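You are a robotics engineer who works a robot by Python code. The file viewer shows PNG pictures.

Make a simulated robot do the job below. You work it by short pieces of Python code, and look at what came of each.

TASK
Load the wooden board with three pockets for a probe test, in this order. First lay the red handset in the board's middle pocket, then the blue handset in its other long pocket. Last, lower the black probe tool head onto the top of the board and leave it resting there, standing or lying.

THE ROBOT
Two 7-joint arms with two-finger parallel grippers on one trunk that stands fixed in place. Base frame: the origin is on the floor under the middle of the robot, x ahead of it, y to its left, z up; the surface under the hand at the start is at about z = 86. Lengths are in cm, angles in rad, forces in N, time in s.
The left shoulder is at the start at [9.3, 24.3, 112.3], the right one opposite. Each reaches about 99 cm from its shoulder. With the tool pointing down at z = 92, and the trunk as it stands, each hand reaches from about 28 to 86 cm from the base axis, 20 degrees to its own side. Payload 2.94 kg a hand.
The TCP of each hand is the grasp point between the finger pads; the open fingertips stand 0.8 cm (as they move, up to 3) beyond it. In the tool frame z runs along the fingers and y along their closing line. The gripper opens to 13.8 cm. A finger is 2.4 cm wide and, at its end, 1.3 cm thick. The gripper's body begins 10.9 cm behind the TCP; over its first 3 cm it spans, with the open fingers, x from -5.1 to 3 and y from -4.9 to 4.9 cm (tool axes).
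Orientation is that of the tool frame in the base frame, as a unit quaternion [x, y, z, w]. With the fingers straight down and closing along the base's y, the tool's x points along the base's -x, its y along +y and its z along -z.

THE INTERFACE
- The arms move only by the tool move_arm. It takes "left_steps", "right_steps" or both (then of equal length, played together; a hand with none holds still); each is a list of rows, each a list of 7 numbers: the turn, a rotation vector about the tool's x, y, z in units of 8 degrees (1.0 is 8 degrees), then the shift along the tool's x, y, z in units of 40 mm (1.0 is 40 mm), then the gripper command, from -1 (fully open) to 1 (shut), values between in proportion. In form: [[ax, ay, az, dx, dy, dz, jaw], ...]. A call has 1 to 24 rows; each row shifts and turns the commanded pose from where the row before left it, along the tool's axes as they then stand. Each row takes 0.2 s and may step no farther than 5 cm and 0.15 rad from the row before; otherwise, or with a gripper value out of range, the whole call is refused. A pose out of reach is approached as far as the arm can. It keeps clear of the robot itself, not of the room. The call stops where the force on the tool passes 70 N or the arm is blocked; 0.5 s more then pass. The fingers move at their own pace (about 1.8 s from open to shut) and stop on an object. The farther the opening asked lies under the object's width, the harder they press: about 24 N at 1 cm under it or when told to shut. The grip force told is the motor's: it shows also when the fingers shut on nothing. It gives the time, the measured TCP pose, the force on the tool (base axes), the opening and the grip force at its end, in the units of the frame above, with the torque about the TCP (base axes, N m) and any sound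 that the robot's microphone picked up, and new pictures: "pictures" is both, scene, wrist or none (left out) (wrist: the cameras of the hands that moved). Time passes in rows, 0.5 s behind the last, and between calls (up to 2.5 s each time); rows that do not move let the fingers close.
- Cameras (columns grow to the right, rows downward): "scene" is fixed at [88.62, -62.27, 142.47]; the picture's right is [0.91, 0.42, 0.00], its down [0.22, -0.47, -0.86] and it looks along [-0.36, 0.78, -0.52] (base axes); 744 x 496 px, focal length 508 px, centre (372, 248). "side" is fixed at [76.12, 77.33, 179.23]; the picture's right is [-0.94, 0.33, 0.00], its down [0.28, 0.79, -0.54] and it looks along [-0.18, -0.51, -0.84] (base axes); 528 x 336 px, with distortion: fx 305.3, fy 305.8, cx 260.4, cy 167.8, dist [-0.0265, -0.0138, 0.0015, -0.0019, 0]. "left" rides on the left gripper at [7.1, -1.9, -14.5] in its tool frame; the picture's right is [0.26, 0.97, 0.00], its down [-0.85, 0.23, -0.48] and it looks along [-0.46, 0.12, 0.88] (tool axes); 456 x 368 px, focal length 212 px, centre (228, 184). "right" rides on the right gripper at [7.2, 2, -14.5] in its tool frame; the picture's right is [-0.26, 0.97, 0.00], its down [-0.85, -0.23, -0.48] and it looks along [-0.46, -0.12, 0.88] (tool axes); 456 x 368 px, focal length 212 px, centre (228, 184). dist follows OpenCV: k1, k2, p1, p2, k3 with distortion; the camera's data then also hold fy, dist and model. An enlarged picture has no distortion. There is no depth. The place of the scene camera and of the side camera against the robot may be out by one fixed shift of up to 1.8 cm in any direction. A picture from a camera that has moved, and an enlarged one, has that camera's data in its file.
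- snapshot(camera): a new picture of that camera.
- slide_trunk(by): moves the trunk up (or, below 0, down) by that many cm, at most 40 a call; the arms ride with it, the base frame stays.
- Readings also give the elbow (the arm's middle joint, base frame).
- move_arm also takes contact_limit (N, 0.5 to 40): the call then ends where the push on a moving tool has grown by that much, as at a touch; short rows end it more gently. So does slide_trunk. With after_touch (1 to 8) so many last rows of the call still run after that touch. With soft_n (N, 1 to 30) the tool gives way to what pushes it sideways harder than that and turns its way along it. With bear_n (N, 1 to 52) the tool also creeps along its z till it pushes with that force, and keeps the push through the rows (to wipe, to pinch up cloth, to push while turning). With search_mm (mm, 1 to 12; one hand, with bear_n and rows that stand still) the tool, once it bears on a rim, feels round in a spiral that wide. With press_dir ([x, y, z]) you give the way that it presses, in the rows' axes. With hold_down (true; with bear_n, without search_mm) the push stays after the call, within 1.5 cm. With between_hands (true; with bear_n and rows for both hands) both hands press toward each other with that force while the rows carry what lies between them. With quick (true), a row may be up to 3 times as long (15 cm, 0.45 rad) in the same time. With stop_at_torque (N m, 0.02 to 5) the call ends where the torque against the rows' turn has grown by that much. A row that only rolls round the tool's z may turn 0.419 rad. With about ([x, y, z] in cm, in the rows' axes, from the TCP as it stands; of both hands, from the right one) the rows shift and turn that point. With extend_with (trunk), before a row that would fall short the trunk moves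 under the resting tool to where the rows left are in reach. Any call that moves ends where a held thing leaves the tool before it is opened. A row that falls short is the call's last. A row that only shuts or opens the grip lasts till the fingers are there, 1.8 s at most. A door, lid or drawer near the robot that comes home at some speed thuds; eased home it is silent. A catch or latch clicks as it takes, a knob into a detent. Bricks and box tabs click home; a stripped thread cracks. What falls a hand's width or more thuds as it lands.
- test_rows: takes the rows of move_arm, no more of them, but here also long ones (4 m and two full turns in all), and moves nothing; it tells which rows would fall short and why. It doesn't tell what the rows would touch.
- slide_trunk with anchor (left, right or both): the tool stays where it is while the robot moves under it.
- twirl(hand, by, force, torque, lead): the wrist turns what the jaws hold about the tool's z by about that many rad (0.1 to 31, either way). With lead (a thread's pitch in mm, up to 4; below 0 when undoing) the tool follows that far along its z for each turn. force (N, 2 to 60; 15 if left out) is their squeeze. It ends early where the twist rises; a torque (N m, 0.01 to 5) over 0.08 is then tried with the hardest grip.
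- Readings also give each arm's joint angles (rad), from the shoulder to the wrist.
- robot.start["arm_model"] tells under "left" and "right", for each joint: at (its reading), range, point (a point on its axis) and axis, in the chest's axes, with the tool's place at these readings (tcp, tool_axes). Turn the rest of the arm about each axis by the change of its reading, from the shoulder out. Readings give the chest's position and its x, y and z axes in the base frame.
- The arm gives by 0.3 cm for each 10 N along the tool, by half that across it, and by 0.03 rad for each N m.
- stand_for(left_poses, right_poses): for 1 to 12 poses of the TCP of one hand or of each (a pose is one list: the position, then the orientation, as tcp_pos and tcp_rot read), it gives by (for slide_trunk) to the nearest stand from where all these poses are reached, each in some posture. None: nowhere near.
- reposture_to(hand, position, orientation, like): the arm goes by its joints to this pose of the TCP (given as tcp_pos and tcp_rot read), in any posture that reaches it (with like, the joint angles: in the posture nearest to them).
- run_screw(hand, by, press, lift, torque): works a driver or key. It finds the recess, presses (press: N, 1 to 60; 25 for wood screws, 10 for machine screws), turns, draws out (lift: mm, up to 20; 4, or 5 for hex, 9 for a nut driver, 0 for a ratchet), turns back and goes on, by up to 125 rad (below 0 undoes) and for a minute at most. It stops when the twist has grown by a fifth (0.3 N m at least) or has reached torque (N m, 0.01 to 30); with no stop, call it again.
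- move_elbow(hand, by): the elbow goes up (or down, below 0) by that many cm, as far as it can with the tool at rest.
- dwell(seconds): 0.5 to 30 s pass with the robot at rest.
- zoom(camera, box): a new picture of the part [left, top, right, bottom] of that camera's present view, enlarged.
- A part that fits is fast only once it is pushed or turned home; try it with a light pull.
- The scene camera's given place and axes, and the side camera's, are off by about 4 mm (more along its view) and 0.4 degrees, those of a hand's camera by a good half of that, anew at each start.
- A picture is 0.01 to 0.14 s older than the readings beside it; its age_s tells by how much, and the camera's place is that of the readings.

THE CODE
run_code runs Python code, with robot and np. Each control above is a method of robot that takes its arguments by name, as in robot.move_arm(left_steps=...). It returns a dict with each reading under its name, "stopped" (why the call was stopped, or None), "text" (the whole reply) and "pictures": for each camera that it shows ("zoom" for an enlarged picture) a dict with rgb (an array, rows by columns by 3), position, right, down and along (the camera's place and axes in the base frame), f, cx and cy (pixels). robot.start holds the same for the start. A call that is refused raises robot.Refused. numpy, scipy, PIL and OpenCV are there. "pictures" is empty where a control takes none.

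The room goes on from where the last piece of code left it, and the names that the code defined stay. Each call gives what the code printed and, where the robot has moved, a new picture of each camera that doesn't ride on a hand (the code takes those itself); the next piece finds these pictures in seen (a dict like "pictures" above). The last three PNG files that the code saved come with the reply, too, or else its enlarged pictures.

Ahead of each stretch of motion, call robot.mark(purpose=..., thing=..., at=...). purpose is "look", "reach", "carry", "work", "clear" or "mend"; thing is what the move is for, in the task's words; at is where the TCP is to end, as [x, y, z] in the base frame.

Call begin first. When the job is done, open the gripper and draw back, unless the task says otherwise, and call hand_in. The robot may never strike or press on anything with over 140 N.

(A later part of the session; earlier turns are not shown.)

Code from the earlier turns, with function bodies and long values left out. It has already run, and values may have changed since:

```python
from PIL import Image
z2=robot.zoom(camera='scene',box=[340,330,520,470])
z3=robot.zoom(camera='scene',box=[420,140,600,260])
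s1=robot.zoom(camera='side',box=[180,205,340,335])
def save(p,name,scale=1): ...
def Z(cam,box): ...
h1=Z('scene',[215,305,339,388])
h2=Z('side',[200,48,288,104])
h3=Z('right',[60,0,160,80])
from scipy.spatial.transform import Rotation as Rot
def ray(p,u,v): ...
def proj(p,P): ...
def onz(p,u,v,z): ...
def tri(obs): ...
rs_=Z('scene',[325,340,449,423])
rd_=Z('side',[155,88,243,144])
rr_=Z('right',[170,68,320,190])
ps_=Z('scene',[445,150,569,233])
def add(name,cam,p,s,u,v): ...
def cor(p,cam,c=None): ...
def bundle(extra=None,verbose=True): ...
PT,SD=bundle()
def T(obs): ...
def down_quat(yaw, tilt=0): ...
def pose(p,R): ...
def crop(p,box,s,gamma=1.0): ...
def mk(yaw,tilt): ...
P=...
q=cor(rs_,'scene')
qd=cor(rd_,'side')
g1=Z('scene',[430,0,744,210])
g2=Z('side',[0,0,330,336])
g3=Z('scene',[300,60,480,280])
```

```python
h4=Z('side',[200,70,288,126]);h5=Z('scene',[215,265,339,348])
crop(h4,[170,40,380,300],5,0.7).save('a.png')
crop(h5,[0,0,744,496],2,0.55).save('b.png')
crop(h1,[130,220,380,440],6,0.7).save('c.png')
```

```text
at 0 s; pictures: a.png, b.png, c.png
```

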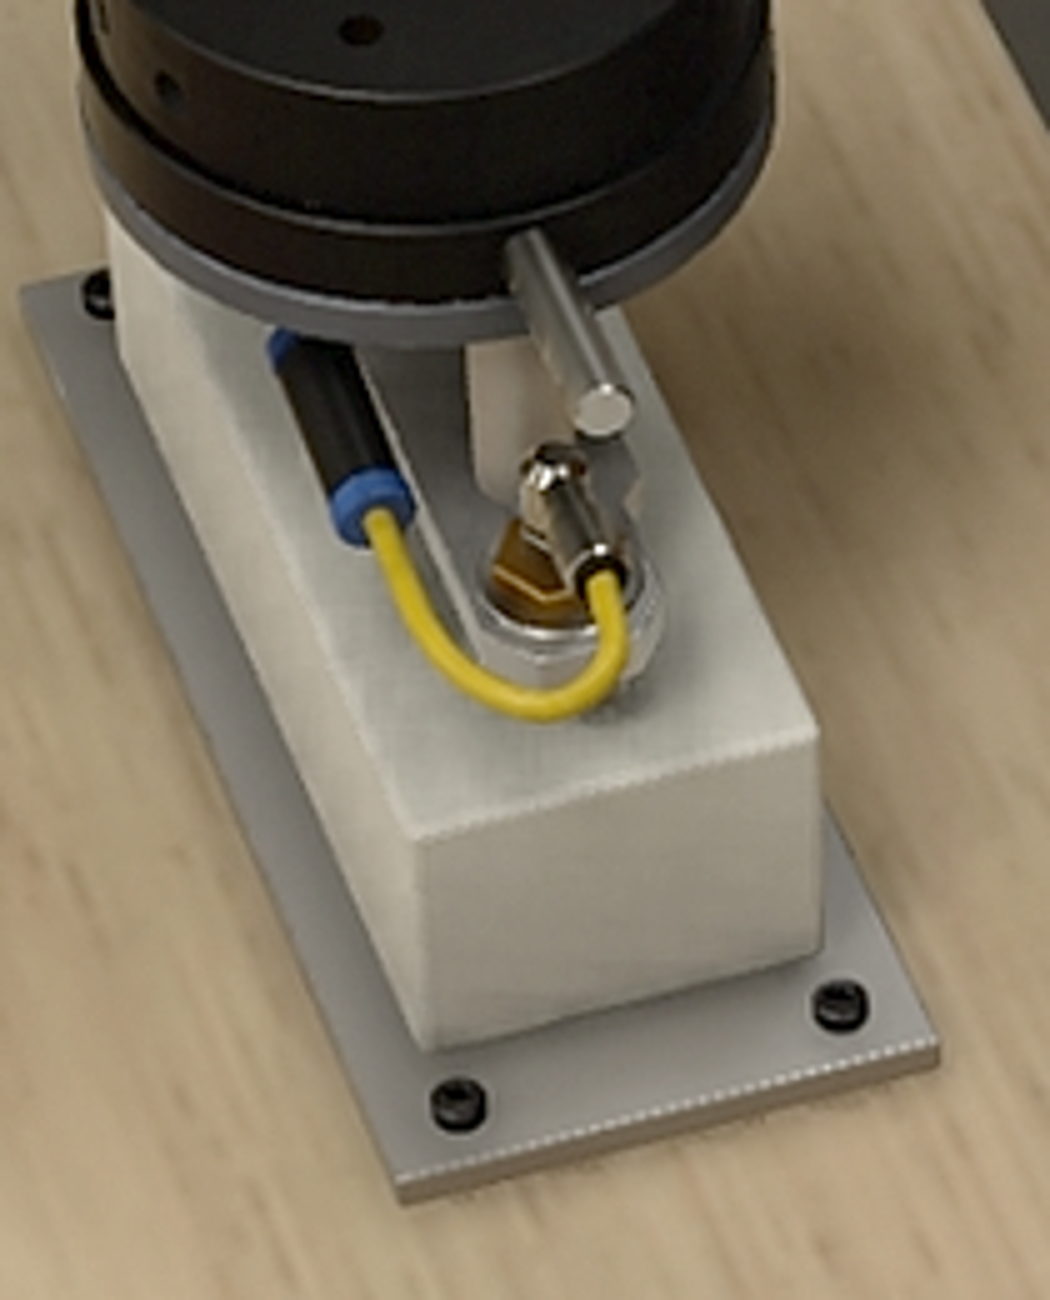

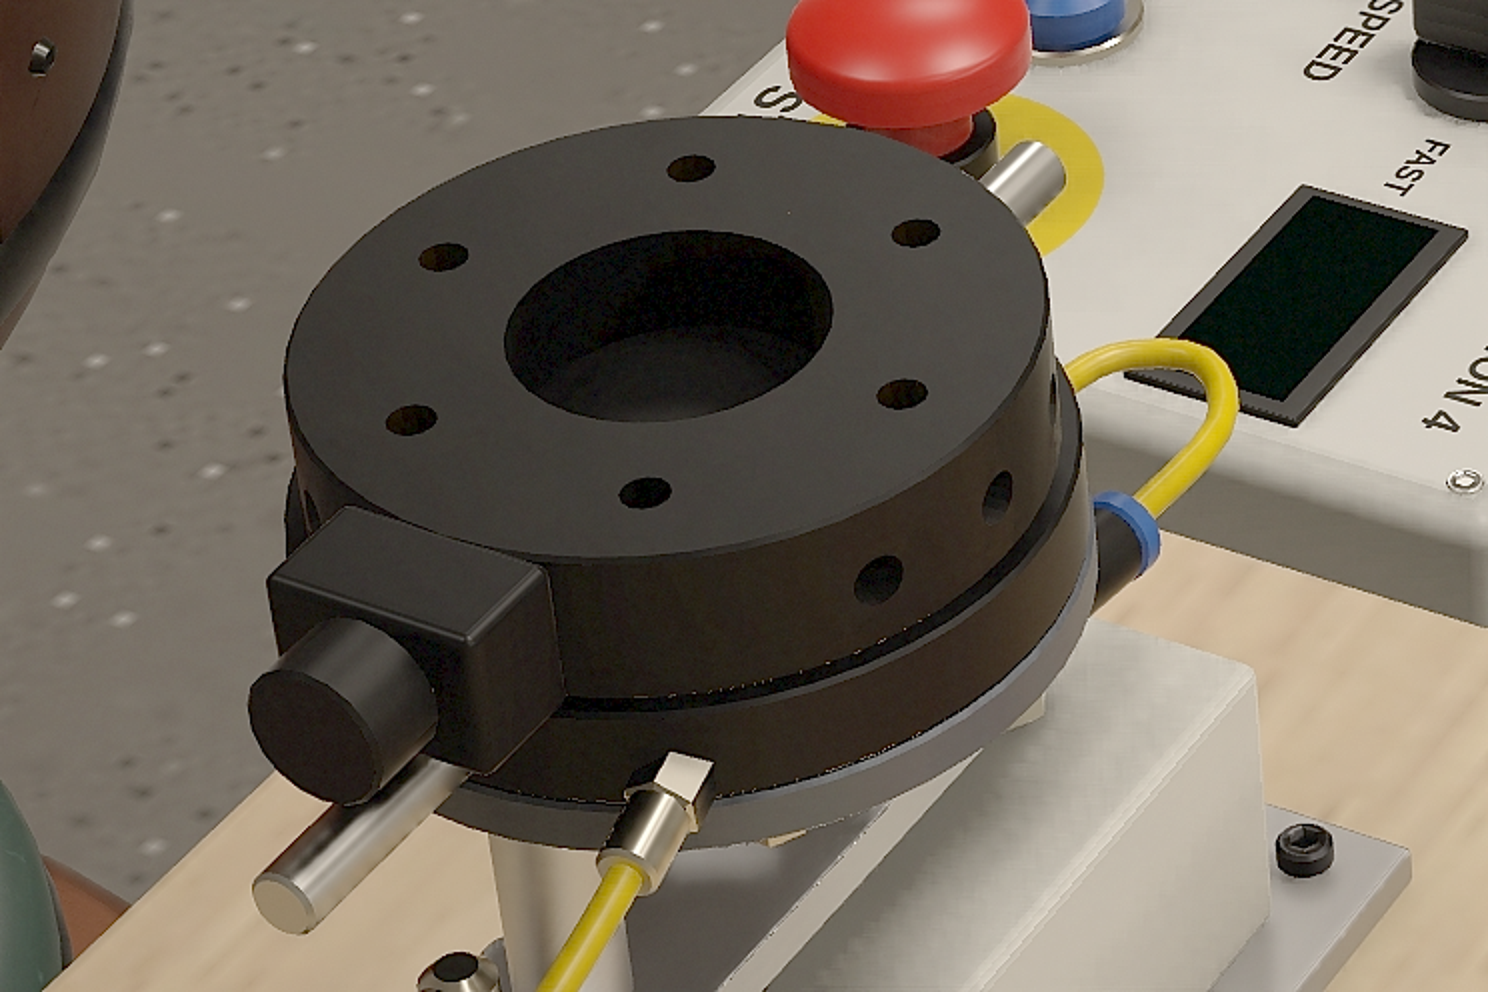

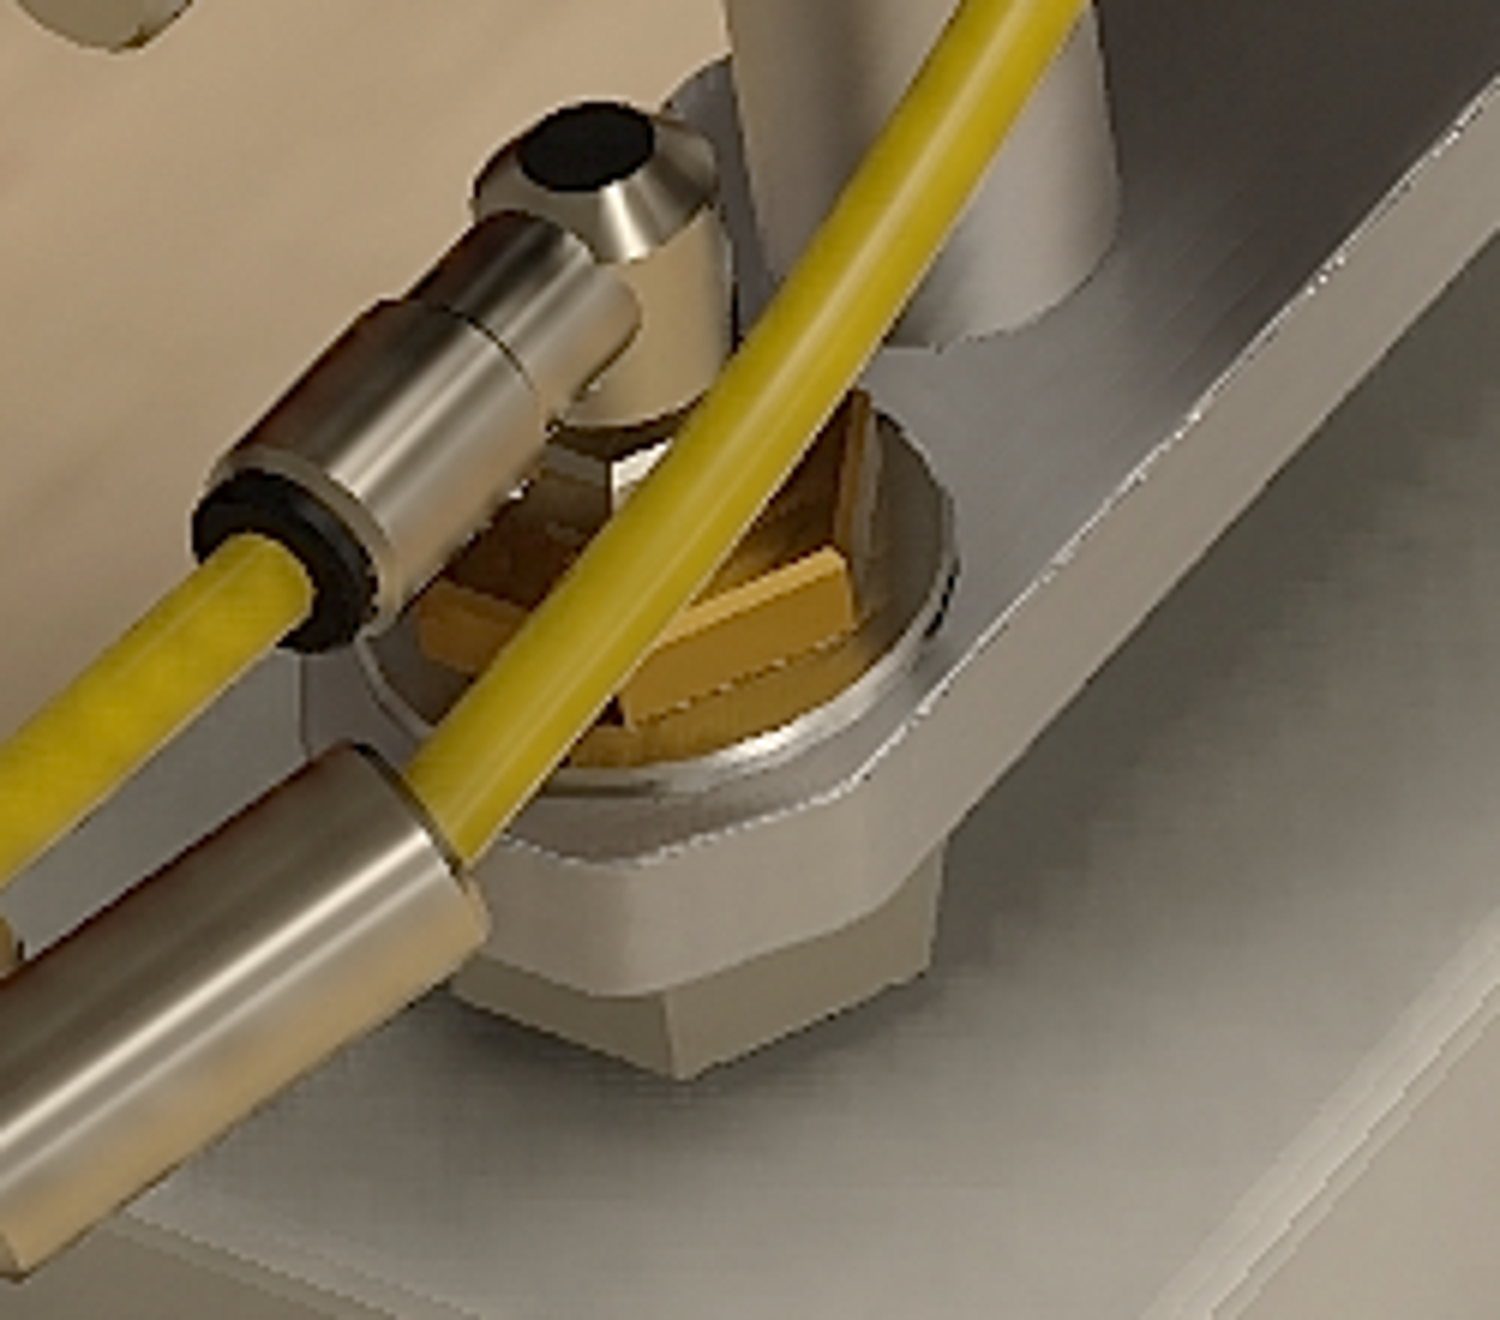

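```python
q5=cor(h5,'scene');q1=cor(h1,'scene');q4=cor(h4,'side');q2=cor(h2,'side');q3=cor(h3,'right')
H=np.array([onz(q5,u/2,v/2,100.94) for u,v in [(690,168),(916,233),(902,394),(645,493),(411,419),(443,256)]]);HC=H.mean(0);print('centre',HC)
for u,v in [(285,375),(720,116),(1049,300),(600,557),(900,485)]:
    print('R',np.linalg.norm(onz(q5,u/2,v/2,100.94)-HC))
def onx(p,u,v,x):
    o,d=ray(p,u,v); return o+d*(x-o[0])/d[0]
def ony(p,u,v,y):
    o,d=ray(p,u,v); return o+d*(y-o[1])/d[1]
print('pin- end',onx(q5,281/2,905/2,HC[0])-HC)
print('pin+ end',onx(q2,726/2.5,633/2.5,HC[0])-HC, tri([(q2,726/2.5,633/2.5),(q5,1036/2,172/2)])[0]-HC)
print('conn end',onx(q5,312/2,737/2,HC[0])-HC, onx(q5,305/2,672/2,HC[0])-HC)
print('block corner +x',tri([(q5,470/2,640/2),(q2,522/2.5,243/2.5)])[0]-HC,'-x',tri([(q5,268/2,575/2),(q2,621/2.5,222/2.5)])[0]-HC)
print('elbow top -',onx(q1,455/2,489/2,HC[0])-HC,'+',onx(q4,170+558/5,40+452/5,HC[0])-HC)
print('tube elbow',[ (X-HC,e) for X,e in [tri([(q1,232/2,822/2),(q2,450/2.5,248/2.5),(q3,180/2,235/2)])]])
print('fitting',[ (X-HC,e) for X,e in [tri([(q1,625/2,392/2),(q3,585/2,125/2)])]])
print('blue ring',[ (X-HC,e) for X,e in [tri([(q5,1135/2,525/2),(q4,170+375/5,40+515/5)])]])
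print('loop',[ (X-HC,e) for X,e in [tri([(q5,1200/2,360/2),(q4,170+545/5,40+705/5)])]])
print('holder top ++',[ (X,X-HC,e) for X,e in [tri([(q1,1253/2,190/2),(q4,170+415/5,40+838/5)])]])
print('holder top +-',[ (X,X-HC,e) for X,e in [tri([(q1,598/2,950/2),(q3,650/2,287/2)])]])
print('plate ++',[ (X,e) for X,e in [tri([(q1,1410/2,370/2),(q4,170+395/5,40+1185/5)])]],'bottom',tri([(q1,1413/2,402/2),(q4,170+398/5,40+1206/5)]))
qs=cor(s1['pictures']['zoom'],'side')
print('board',[onz(qs,u/2,v/2,90.5) for u,v in [(190,196),(653,42),(864,531)]])
qz=cor(z3['pictures']['zoom'],'scene')
print('board',[onz(qz,u,v,90.5) for u,v in [(190,81),(657,154),(595,366)]])
```

```text
centre [ 51.1  -16.93 100.94]
R 4.328316953580181
R 4.285878077494312
R 4.366715052878792
R 4.3201405634238945
R 4.337586991591493
pin- end [ 0.   -7.71 -2.65]
pin+ end [ 0.    7.68 -2.63] [-0.02  7.65 -2.66]
conn end [ 0.   -6.81 -0.99] [ 0.   -6.75 -0.14]
block corner +x [ 1.35 -5.66 -0.03] -x [-1.4  -5.63 -0.07]
elbow top - [ 0.   -5.2  -5.58] + [ 0.    5.47 -5.3 ]
tube elbow [(array([  2.  , -11.39,  -4.3 ]), [0.03781687053111185, 0.08060236582975519, 0.07850002315016509])]
fitting [(array([ 2.67, -5.25, -3.11]), [0.011986759038210199, 0.011986759038219446])]
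blue ring [(array([ 2.56,  5.32, -5.8 ]), [0.054065572495670074, 0.054065572495679816])]
loop [(array([ 1.35,  9.04, -6.13]), [0.009954303476309153, 0.009954303476297907])]
holder top ++ [(array([53.94, -9.49, 91.34]), array([ 2.84,  7.44, -9.6 ]), [0.01331590593331589, 0.013315905933336186])]
holder top +- [(array([ 54.05, -24.28,  91.39]), array([ 2.94, -7.35, -9.55]), [0.01386719363031886, 0.01386719363031968])]
plate ++ [(array([55.04, -7.48, 87.04]), [0.043256548333945787, 0.04325654833396545])] bottom (array([55.04, -7.53, 86.53]), [0.00010698140256039767, 0.00010698140256511587])
board [array([84.62, 40.  , 90.5 ]), array([55.06, 39.79, 90.5 ]), array([54.92, 69.59, 90.5 ])]
board [array([54.87, 69.51, 90.5 ]), array([84.66, 69.72, 90.5 ]), array([84.75, 39.67, 90.5 ])]
at 0 s; pictures: none, as the robot has not moved
```

```python
from scipy.spatial.transform import Slerp
ST=dict(robot.start)
def cur(h): return np.array(ST[h+'_tcp_pos'],float),Rot.from_quat(ST[h+'_tcp_rot'])
def jaw(w): return float(np.clip(1-2*w/13.8,-1,1))
def rows_from(p0,R0,poses):
    rows=[];p=np.array(p0,float);R=R0
    for P,Rn,j in poses:
        d=R.inv().apply(np.array(P)-p)/4.0;w=(R.inv()*Rn).as_rotvec()/np.radians(8)
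        rows.append([float(x) for x in (*w,*d,j)]);p=np.array(P,float);R=Rn
    return rows
def ease(n,a=0.25):
    t=(np.arange(2000)+.5)/2000;v=np.minimum(1,np.minimum(t,1-t)/a);s=np.concatenate([[0],np.cumsum(v)]);s/=s[-1]
    return np.interp(np.arange(1,n+1)/n,np.linspace(0,1,2001),s)
def bez(ctrl,n,a=0.25):
    ctrl=np.array(ctrl,float);t=np.linspace(0,1,400);c=np.repeat(ctrl[:,None,:],400,1)
    while len(c)>1: c=c[:-1]*(1-t)[None,:,None]+c[1:]*t[None,:,None]
    c=c[0];L=np.concatenate([[0],np.cumsum(np.linalg.norm(np.diff(c,axis=0),axis=1))]);s=ease(n,a)
    if L[-1]<1e-6: return np.repeat(c[:1],n,0),s
    return np.stack([np.interp(s*L[-1],L,c[:,k]) for k in range(3)],1),s
def path(h,via,R1,j,n,start=None,a=0.25,rot=(0,1)):
    p0,R0=start or cur(h)
    P,s=bez([p0]+list(via),n,a);sl=Slerp([0,1],Rot.concatenate([R0,R1]))
    sr=np.clip((s-rot[0])/(rot[1]-rot[0]),0,1)
    poses=[(P[i],sl(sr[i]),j) for i in range(n)]
    return rows_from(p0,R0,poses),poses
def go(**k):
    r=robot.move_arm(**k);ST.update(r);print(r['text']);return r
R0=down_quat(0)
qg=cor(g3,'scene')
for u,v in [(485,75),(525,168),(595,33)]: print('cam housing',ony(qg,u/2,v/2,-13.8)-cur('right')[0])
print('far pad tip',[ony(qg,u/2,v/2,-14.32+6.9)-cur('right')[0] for u,v in [(851,680),(930,690)]])
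print('near knuckles',[onx(qg,u/2,v/2,69.17+1.3)-cur('right')[0] for u,v in [(717,665),(716,826),(963,415),(955,549)]])
Lr,Lp=path('left',[[60,5,108],[67,-12.9,104],[67,-12.9,96]],R0,jaw(13.1),20)
Rr,Rp=path('right',[[50,-46,110]],R0,-1,14);Rr+= [[0,0,0,0,0,0,-1]]*6
print(max(np.linalg.norm(r[3:6])*4 for r in Lr),max(np.linalg.norm(r[3:6])*4 for r in Rr))
print(robot.test_rows(left_steps=Lr,right_steps=Rr)['text'])
Rt=down_quat(0,-30)
seq=[([67,-12.9,96],R0),([67,-12.9,89],R0),([67,-12.9,97],R0),([66,20,101],R0),([70.5,54.7,97],R0),([70.5,54.7,92],R0),([70.5,54.7,98],R0),([79,-12.9,95],Rt),([80.3,-12.9,88.8],Rt),([79,-12.9,95],Rt),([61,54.7,97],Rt),([61,54.7,92],Rt)]
print(robot.test_rows(left_steps=rows_from(*cur('left'),[(p,R,-1) for p,R in seq]),right_steps=rows_from(*cur('right'),[([50,-46,110],R0,-1)]*len(seq)))['text'])
```

```text
cam housing [-8.68  0.52 16.98]
cam housing [-7.69  0.52 14.91]
cam housing [-5.75  0.52 18.18]
far pad tip [array([-1.13,  6.9 , -0.33]), array([ 1.23,  6.9 , -0.14])]
near knuckles [array([ 1.3 , -8.18,  7.48]), array([ 1.3 , -8.13,  3.48]), array([1.3 , 7.98, 7.6 ]), array([1.3 , 8.1 , 3.68])]
3.7614292252780634 3.53878337216368
every row is in reach
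left hand would fall short: row 5, 6, 7, 8, 11 (row 5: joint 7 at its end (1 is at the shoulder); short by 12.0 cm and 0.0 rad; another posture of the arm reaches the last pose; with extend_with the robot looks for a place from which the rows are in reach)
at 0 s; pictures: scene, side
```

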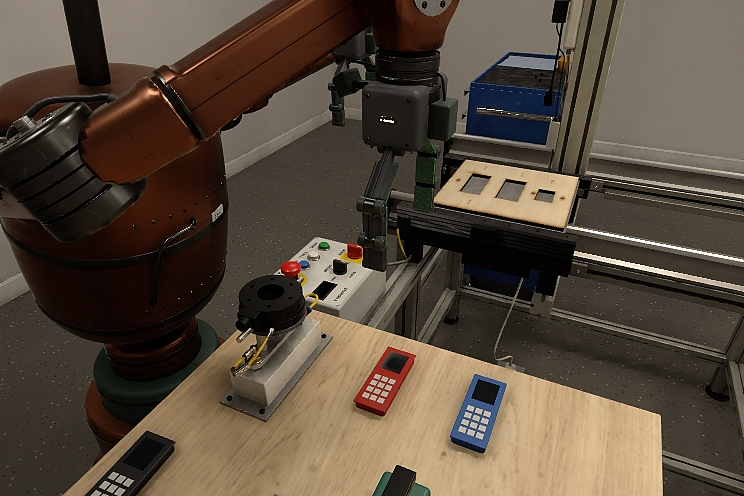

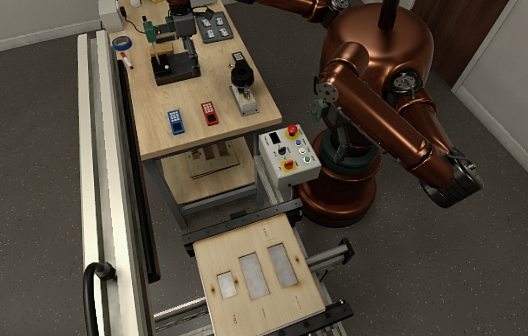

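```python
R90=down_quat(90);R180=down_quat(180)
def tst(seq,rt=None):
    k=dict(left_steps=rows_from(*cur('left'),[(p,R,-1) for p,R in seq]))
    if rt is not None: k['right_steps']=rows_from(*cur('right'),[(rt,R0,-1)]*len(seq))
    return robot.test_rows(**k)['text']
for t in (25,30,35):
    Rt=down_quat(180,t);zt=Rt.as_matrix()[:,2]
    B=np.array([80.9,-12.9,87.9])-1.3*zt;N=np.array([61.8,54.7,91.3])-1.3*zt
    seq=[([67,-12.9,96],R90),([67,-12.9,89.5],R90),([67,-12.9,97],R90),([66,20,101],R90),([70.5,54.7,97],R90),([70.5,54.7,93],R90),([70.5,54.7,98],R90),(B+[-1,0,6],Rt),(B,Rt),(B+[-1,0,6],Rt),(N+[0,0,5],Rt),(N,Rt)]
    print(t,tst(seq,[50,-46,110]))
f1=Z('right',[290,115,390,195]);f2=Z('right',[80,165,180,245]);f3=Z('scene',[340,180,464,280])
crop(f1,[0,0,456,368],3,0.6).save('a.png');crop(f2,[0,0,456,368],3,0.6).save('b.png');crop(f3,[0,0,744,496],2,0.6).save('c.png')
```

```text
25 every row is in reach
30 every row is in reach
35 every row is in reach
at 0 s; pictures: scene, side, a.png, b.png, c.png
```

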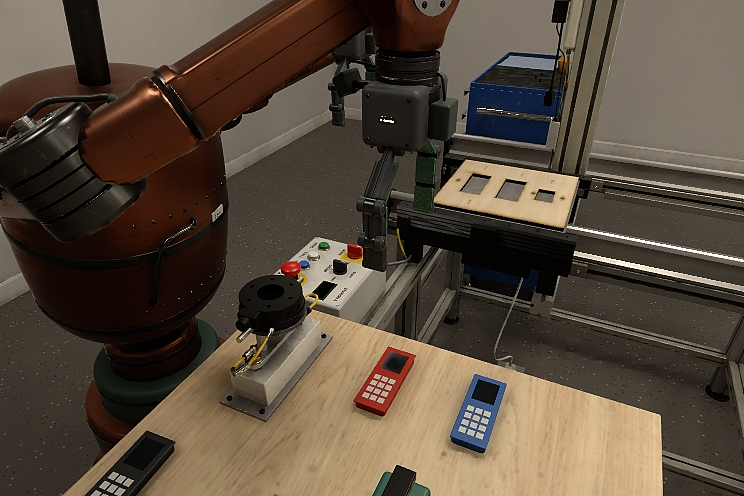

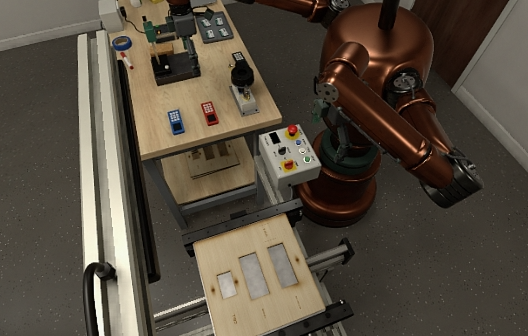

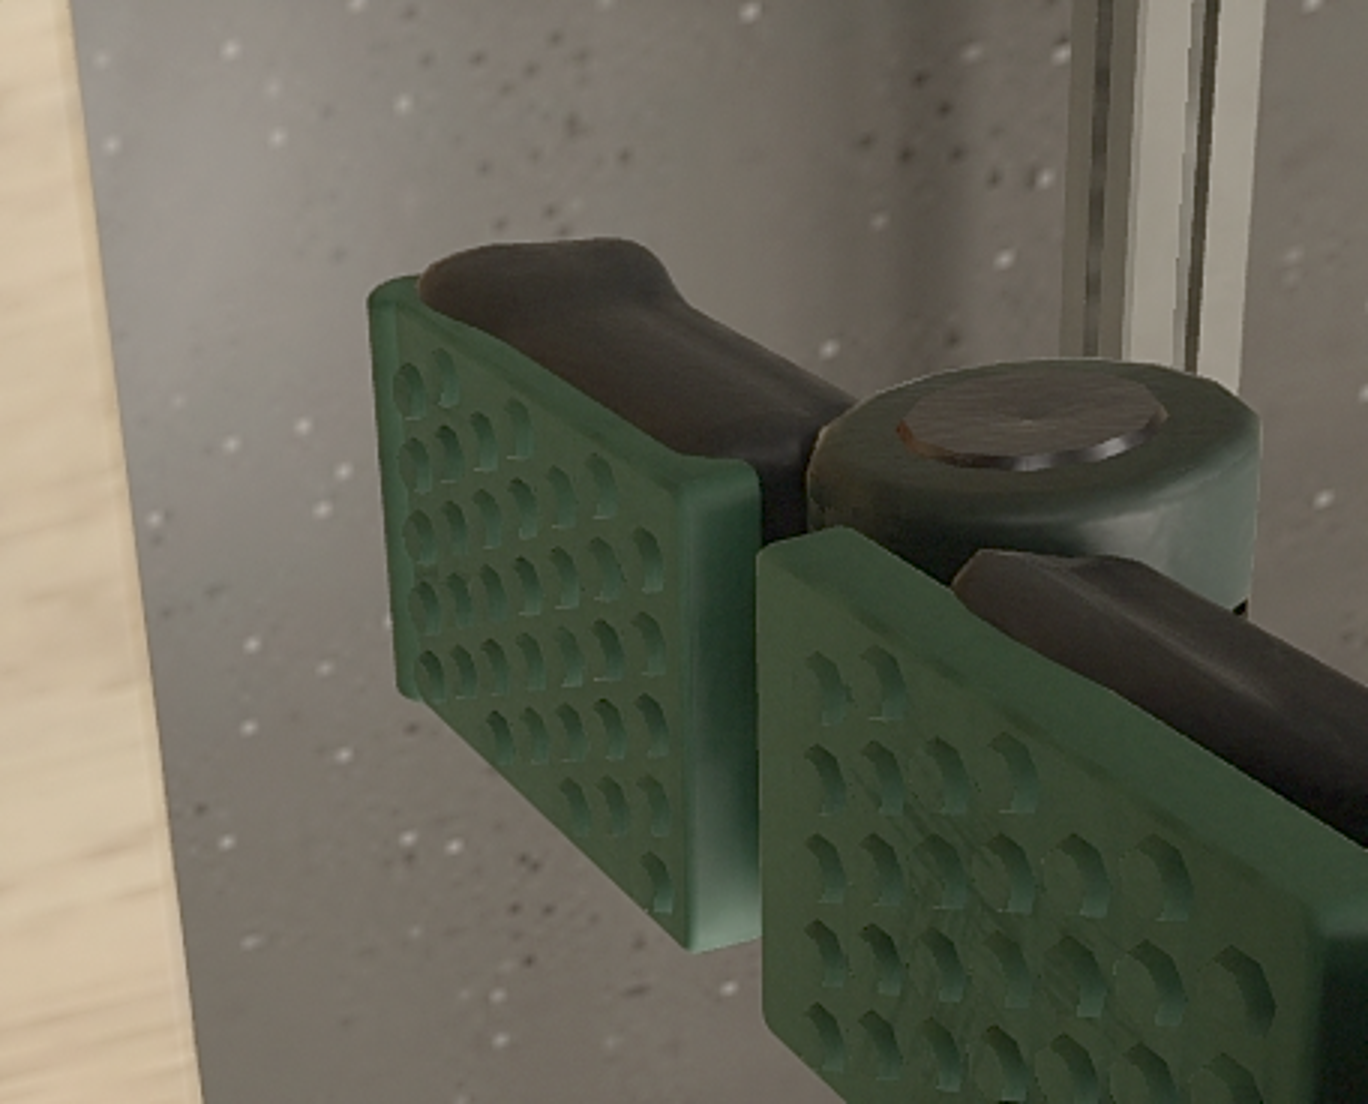

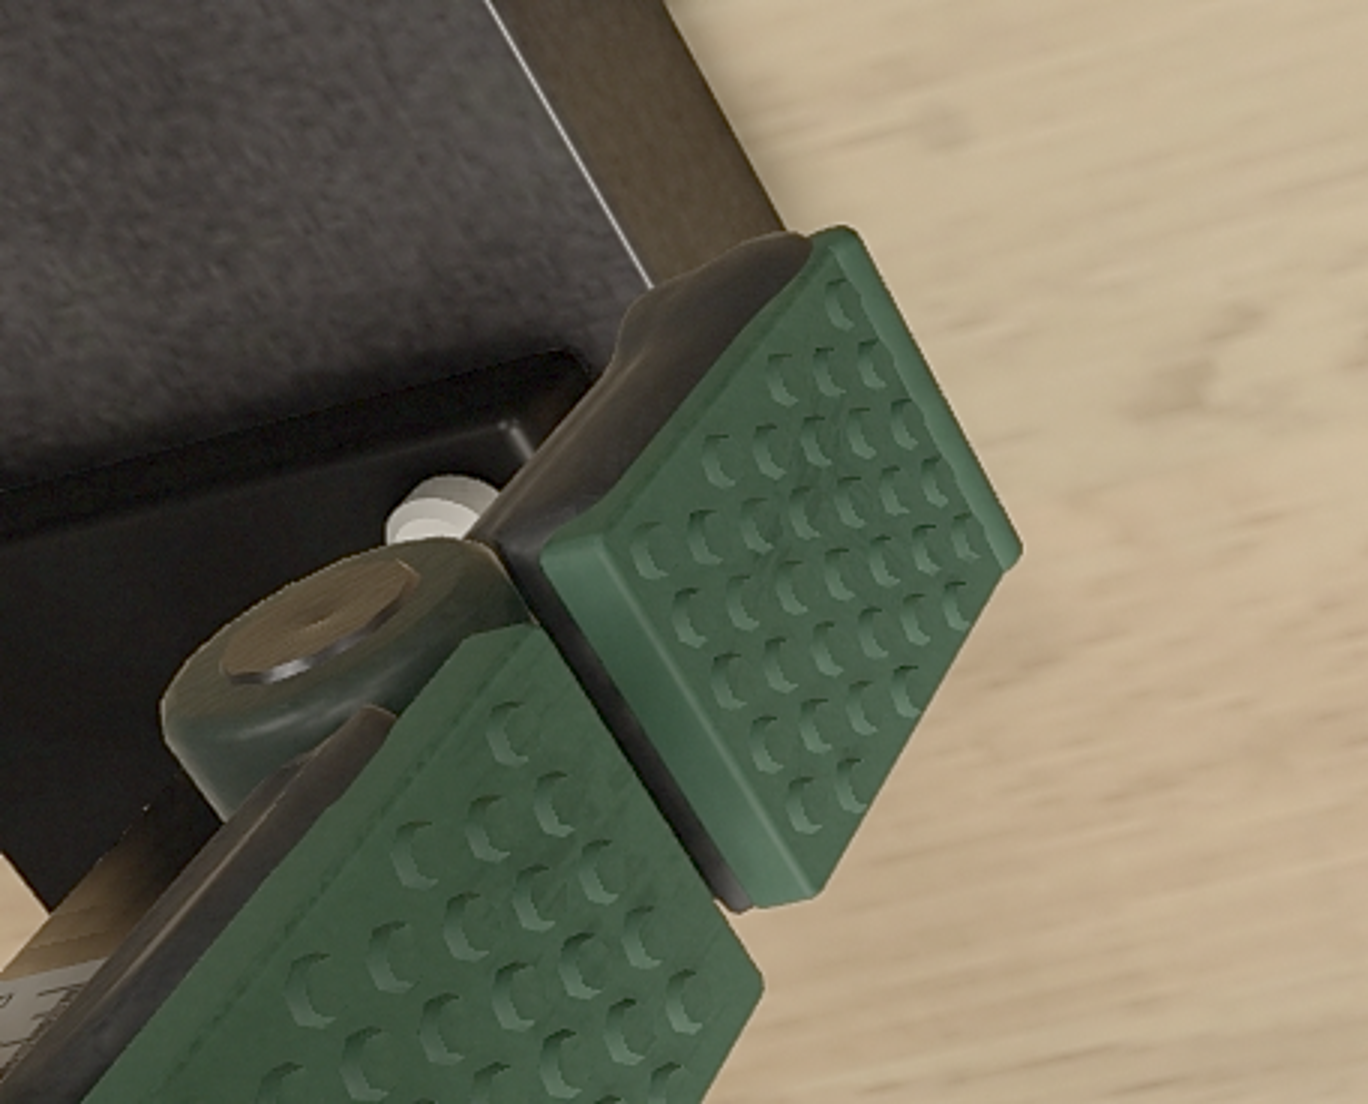

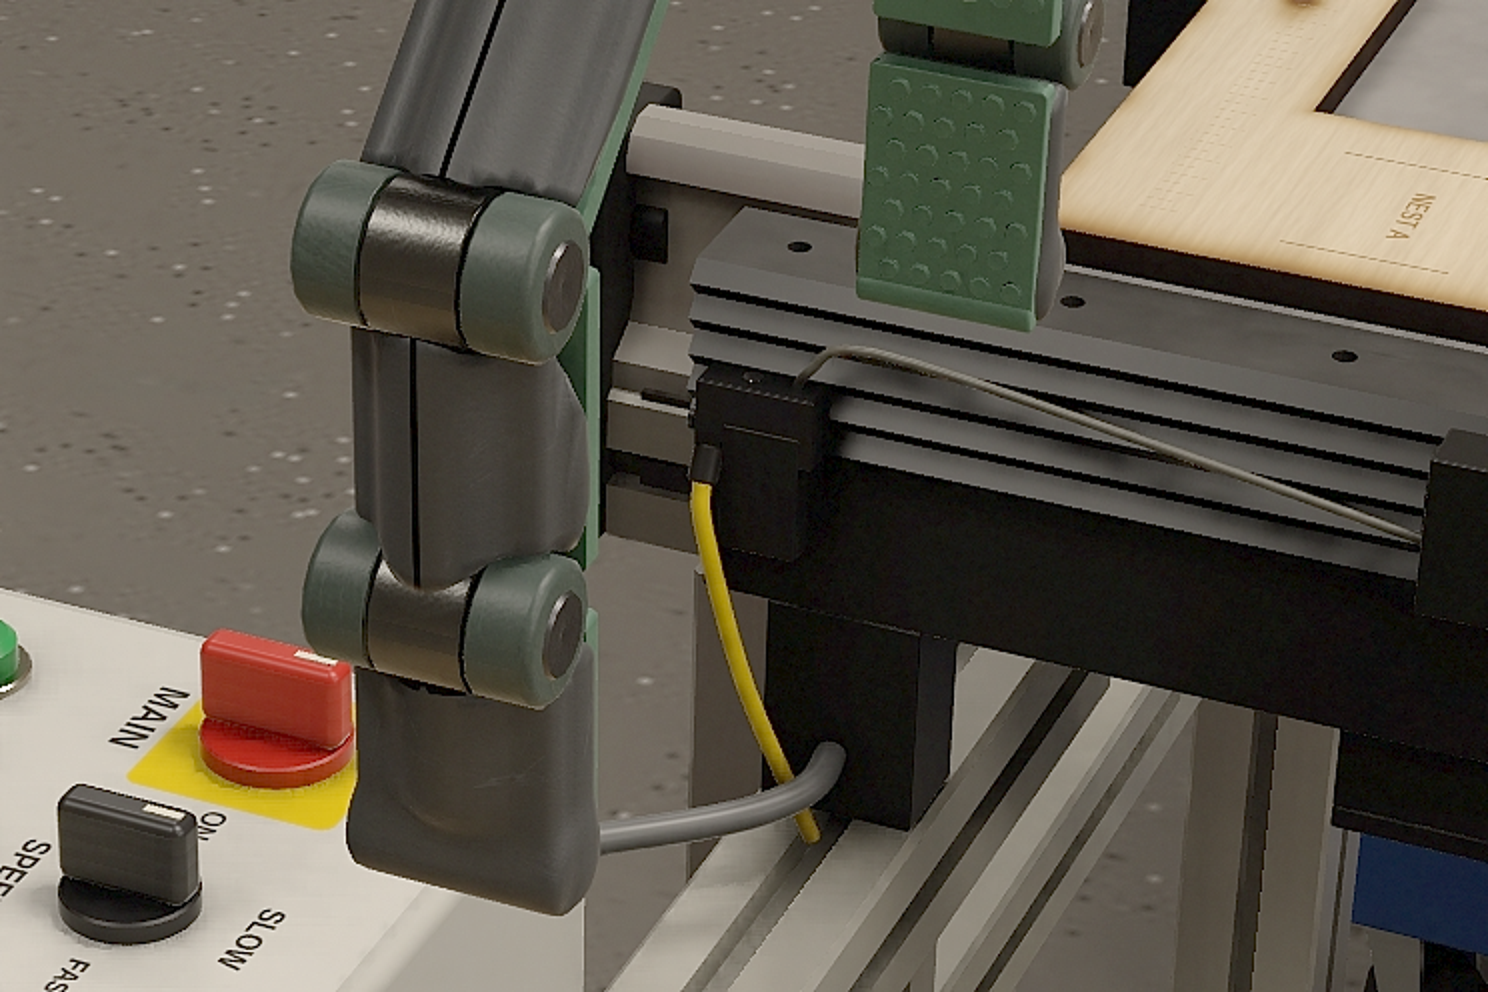

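```python
pR,RR=cur('right')
for a,b in [((368,300),(857,297)),((398,692),(1032,331)),((678,488),(872,60)),((692,948),(1052,93))]:
    X,e=T([('right',f1,3,*a),('scene',f3,2,*b)]);print(X-pR,np.round(e,2),' own cam:',ony(cor(f1,'right'),a[0]/3,a[1]/3,pR[1]+6.9)-pR,' nominal:',ony(f1,a[0]/3,a[1]/3,pR[1]+6.9)-pR)
for a in [(853,228),(1023,550),(603,540),(820,893)]:
    print(ony(cor(f2,'right'),a[0]/3,a[1]/3,pR[1]-6.9)-pR,ony(f2,a[0]/3,a[1]/3,pR[1]-6.9)-pR)
for t in (15,18,20,22):
    Rt=down_quat(180,t);zt=Rt.as_matrix()[:,2]
    B=np.array([80.9,-12.9,87.9])-1.3*zt
    seq=[([67,-12.9,96],R90),([70.5,54.7,97],R90),(B+[-1,0,6],Rt),(B,Rt)]
    print(t,tst(seq,[50,-46,110]))
```

```text
[-1.22  7.03 -0.28] [0.02 0.02]  own cam: [-1.37  6.9   0.15]  nominal: [-1.42  6.9  -0.14]
[ 1.15  7.06 -0.29] [0.01 0.01]  own cam: [0.9  6.9  0.16]  nominal: [ 0.83  6.9  -0.12]
[-1.25  7.2   2.97] [0.02 0.02]  own cam: [-1.59  6.9   3.61]  nominal: [-1.63  6.9   3.31]
[1.12 7.24 2.94] [0.04 0.04]  own cam: [0.6  6.9  3.64]  nominal: [0.54 6.9  3.34]
[-1.13 -6.9  -0.44] [-1.13 -6.9  -0.81]
[ 1.26 -6.9  -0.44] [ 1.27 -6.9  -0.82]
[-1.19 -6.9   2.96] [-1.18 -6.9   2.59]
[ 1.15 -6.9   2.95] [ 1.16 -6.9   2.57]
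15 left hand would fall short: row 3, 4 (row 3: joint 4 at its end (1 is at the shoulder); short by 2.5 cm and 0.052 rad; the last pose is in reach with the trunk moved by -25.0 cm; with extend_with the robot looks for a place from which the rows are in reach)
18 left hand would fall short: row 4 (row 4: joint 4 at its end (1 is at the shoulder); short by 5.1 cm and 0.0 rad; another posture of the arm reaches the last pose; with extend_with the robot looks for a place from which the rows are in reach)
20 every row is in reach
22 every row is in reach
at 0 s; pictures: scene, side
```

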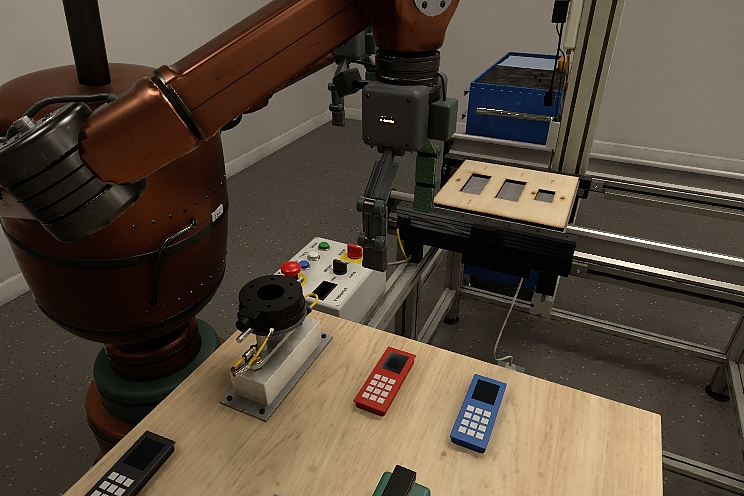

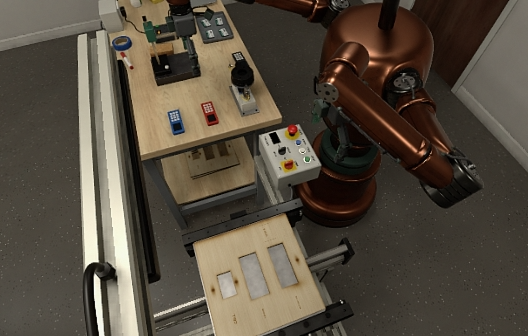

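```python
Lr,Lp=path('left',[[60,5,108],[67,-12.9,104],[67,-12.9,94]],R90,jaw(6.4),22)
Rr,Rp=path('right',[[50,-46,110]],R0,-1,14);Rr+= [[0,0,0,0,0,0,-1]]*8
def chk(rows): print('max step cm',round(max(np.linalg.norm(r[3:6])*4 for r in rows),2),'rad',round(max(np.linalg.norm(r[:3])*np.radians(8) for r in rows),3))
chk(Lr);chk(Rr)
t=robot.test_rows(left_steps=Lr,right_steps=Rr)['text'];print(t)
if t.startswith('every'):
    robot.mark(purpose='reach',thing='red handset',at=[67,-12.9,89.9])
    go(left_steps=Lr,right_steps=Rr)
    S1=dict(ST)
    a1=robot.snapshot(camera='left')['pictures']['left'];save(a1,'a.png',3)
    a2=Z('scene',[310,290,490,425]);save(a2,'b.png',2)
```

```text
max step cm 3.5 rad 0.095
max step cm 3.54 rad 0.0
every row is in reach
time: 5.0
left_tcp_pos: [66.98, -13.05, 94.17]
left_tcp_rot: [-0.706, 0.708, 0.0, 0.002]
left_ft_force: [0.1, 0.7, 0.3]
left_moment: [0.0, -0.01, 0.0]
left_opening: 6.44
left_finger_force: 0.1
left_joint angles: [1.904, 0.208, -1.429, 0.62, -1.344, 1.593, -0.775]
left_elbow: [45.1, 14.13, 118.46]
right_tcp_pos: [49.91, -46.28, 110.2]
right_tcp_rot: [0.0, 1.0, 0.0, -0.001]
right_ft_force: [-0.1, -0.1, -0.1]
right_moment: [-0.01, 0.0, 0.03]
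right_opening: 13.82
right_finger_force: 0.0
right_joint angles: [1.845, 1.756, -1.244, 1.927, 2.021, -1.833, 0.644]
right_elbow: [17.92, -58.36, 125.61]
left joints allow a turn about the tool's z of: [2.094, -3.84]
right joints allow a turn about the tool's z of: [2.269, -3.665]
trunk travel left (down, up): [-28.1, 45.3]
chest position: [4.88, -0.16, 110.88]
chest axes: [[0.9904, 0.0, -0.1379], [0.0, 1.0, 0.0003], [0.1379, -0.0003, 0.9904]]
at 5 s; pictures: scene, side, a.png, b.png
```

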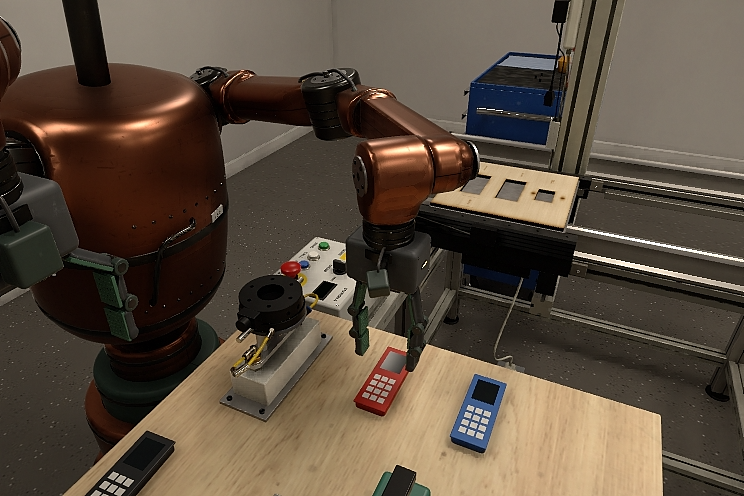

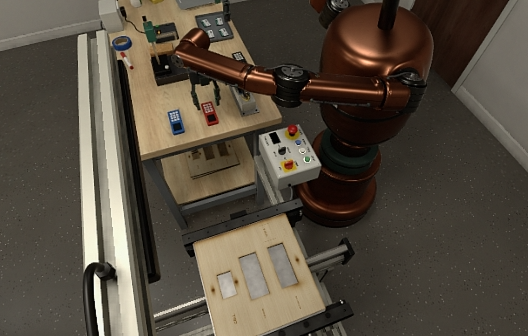

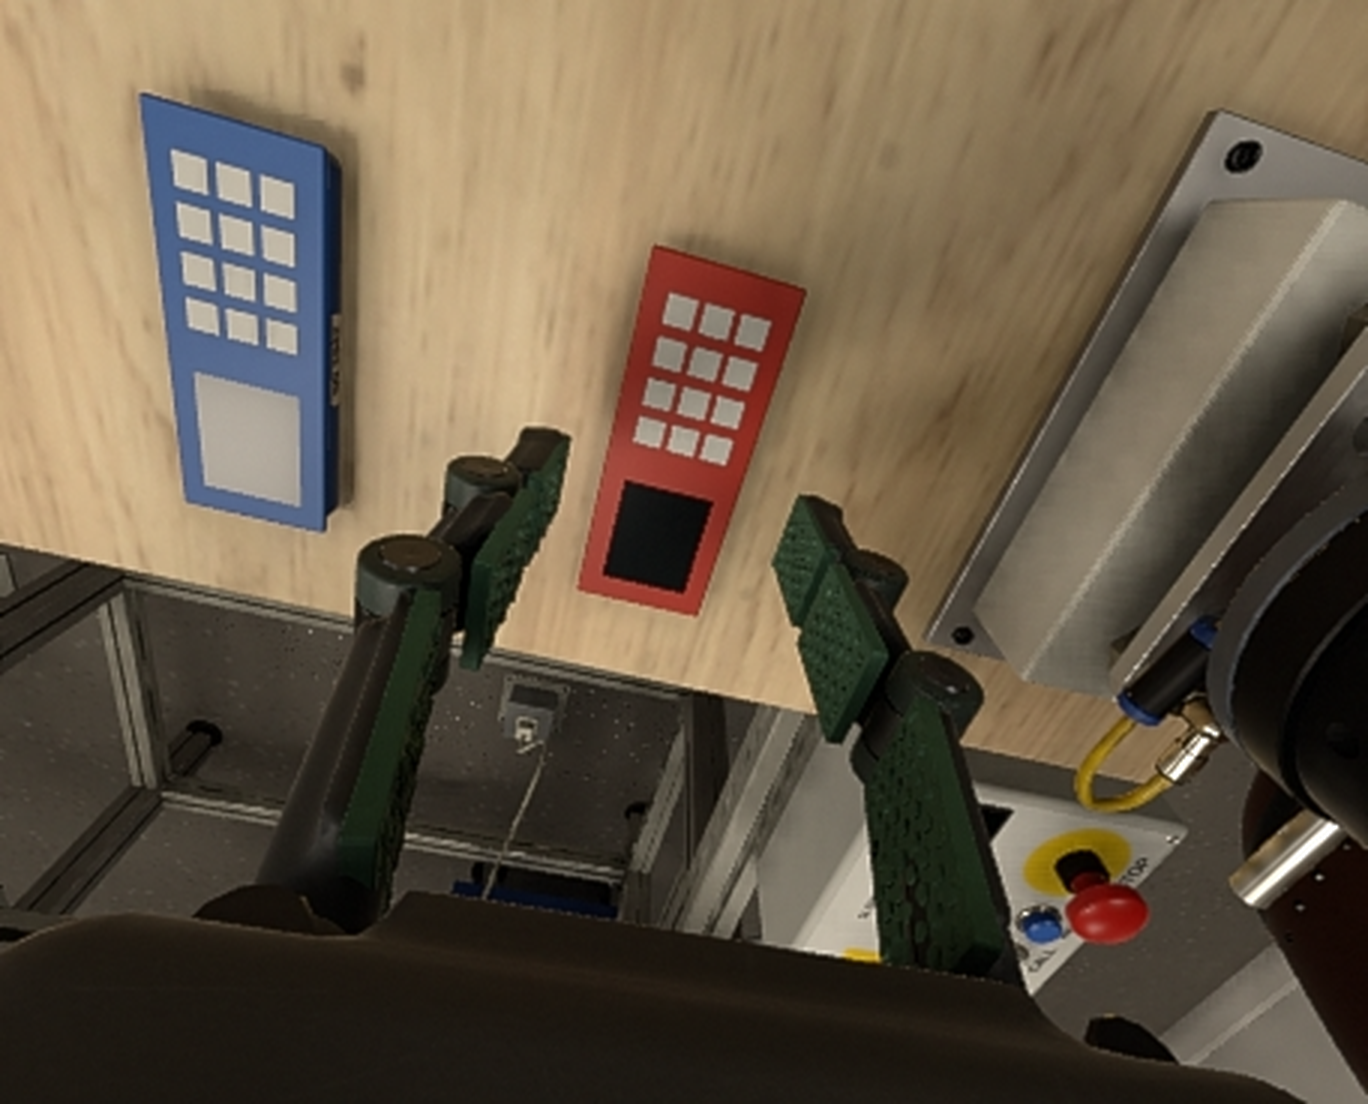

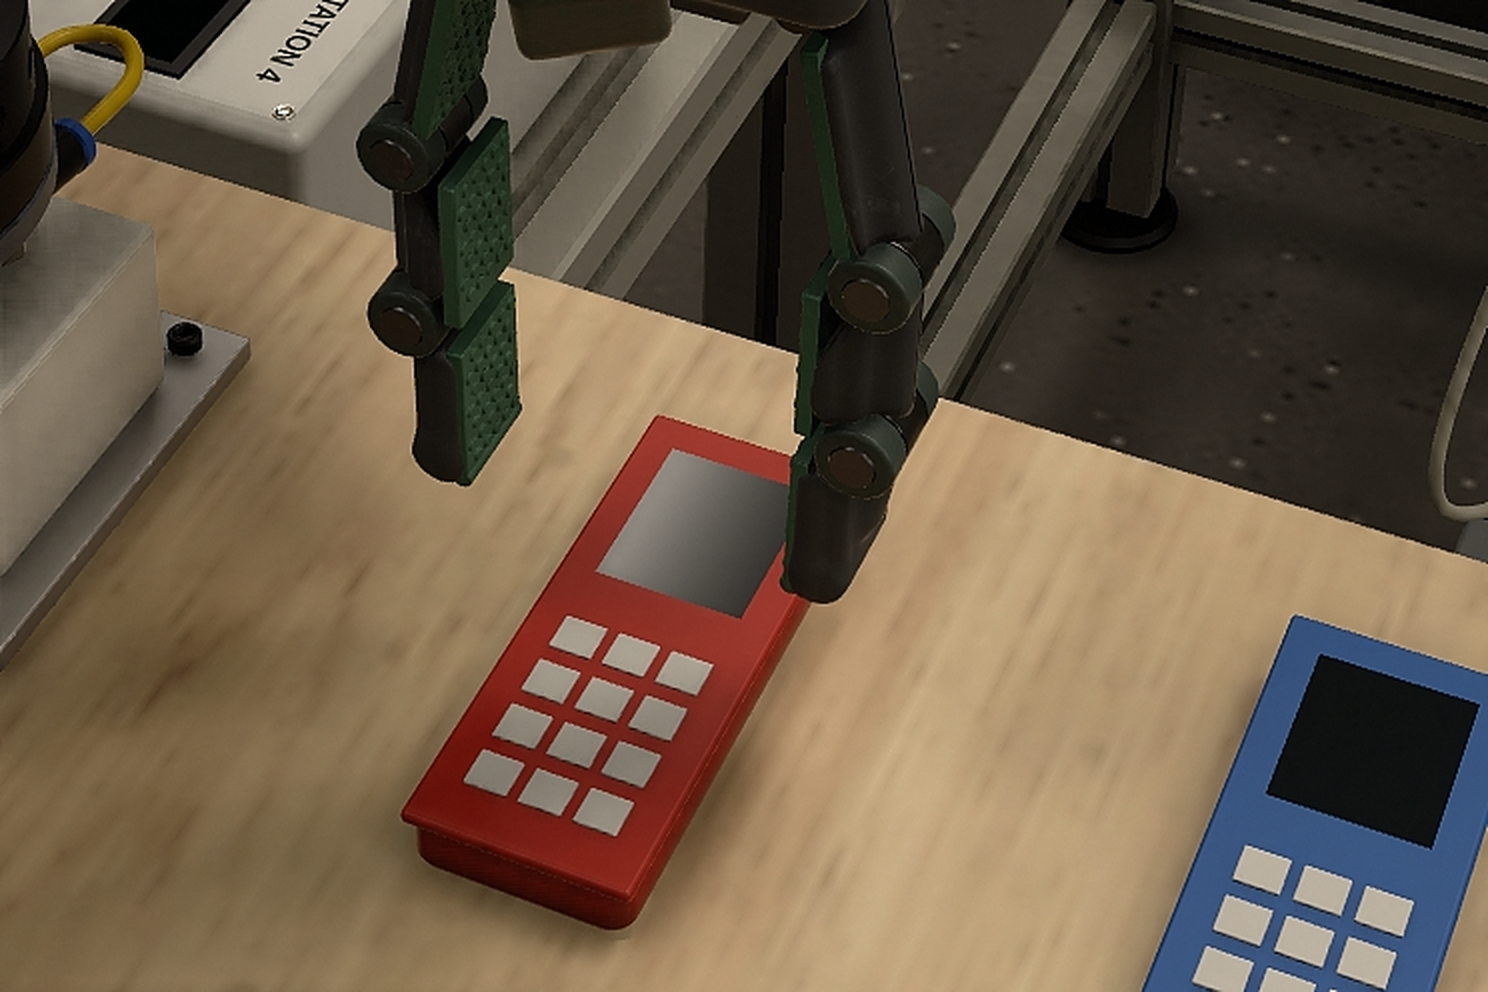

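```python
a3=Z('left',[140,70,315,211]);a4=Z('left',[10,20,215,185]);a5=Z('side',[170,76,258,132])
crop(a3,[0,0,456,368],3,0.7).save('a.png');crop(a4,[0,0,456,368],3,0.8).save('b.png');crop(a5,[0,0,528,336],3,0.6).save('c.png')
```

```text
at 5 s; pictures: a.png, b.png, c.png
```

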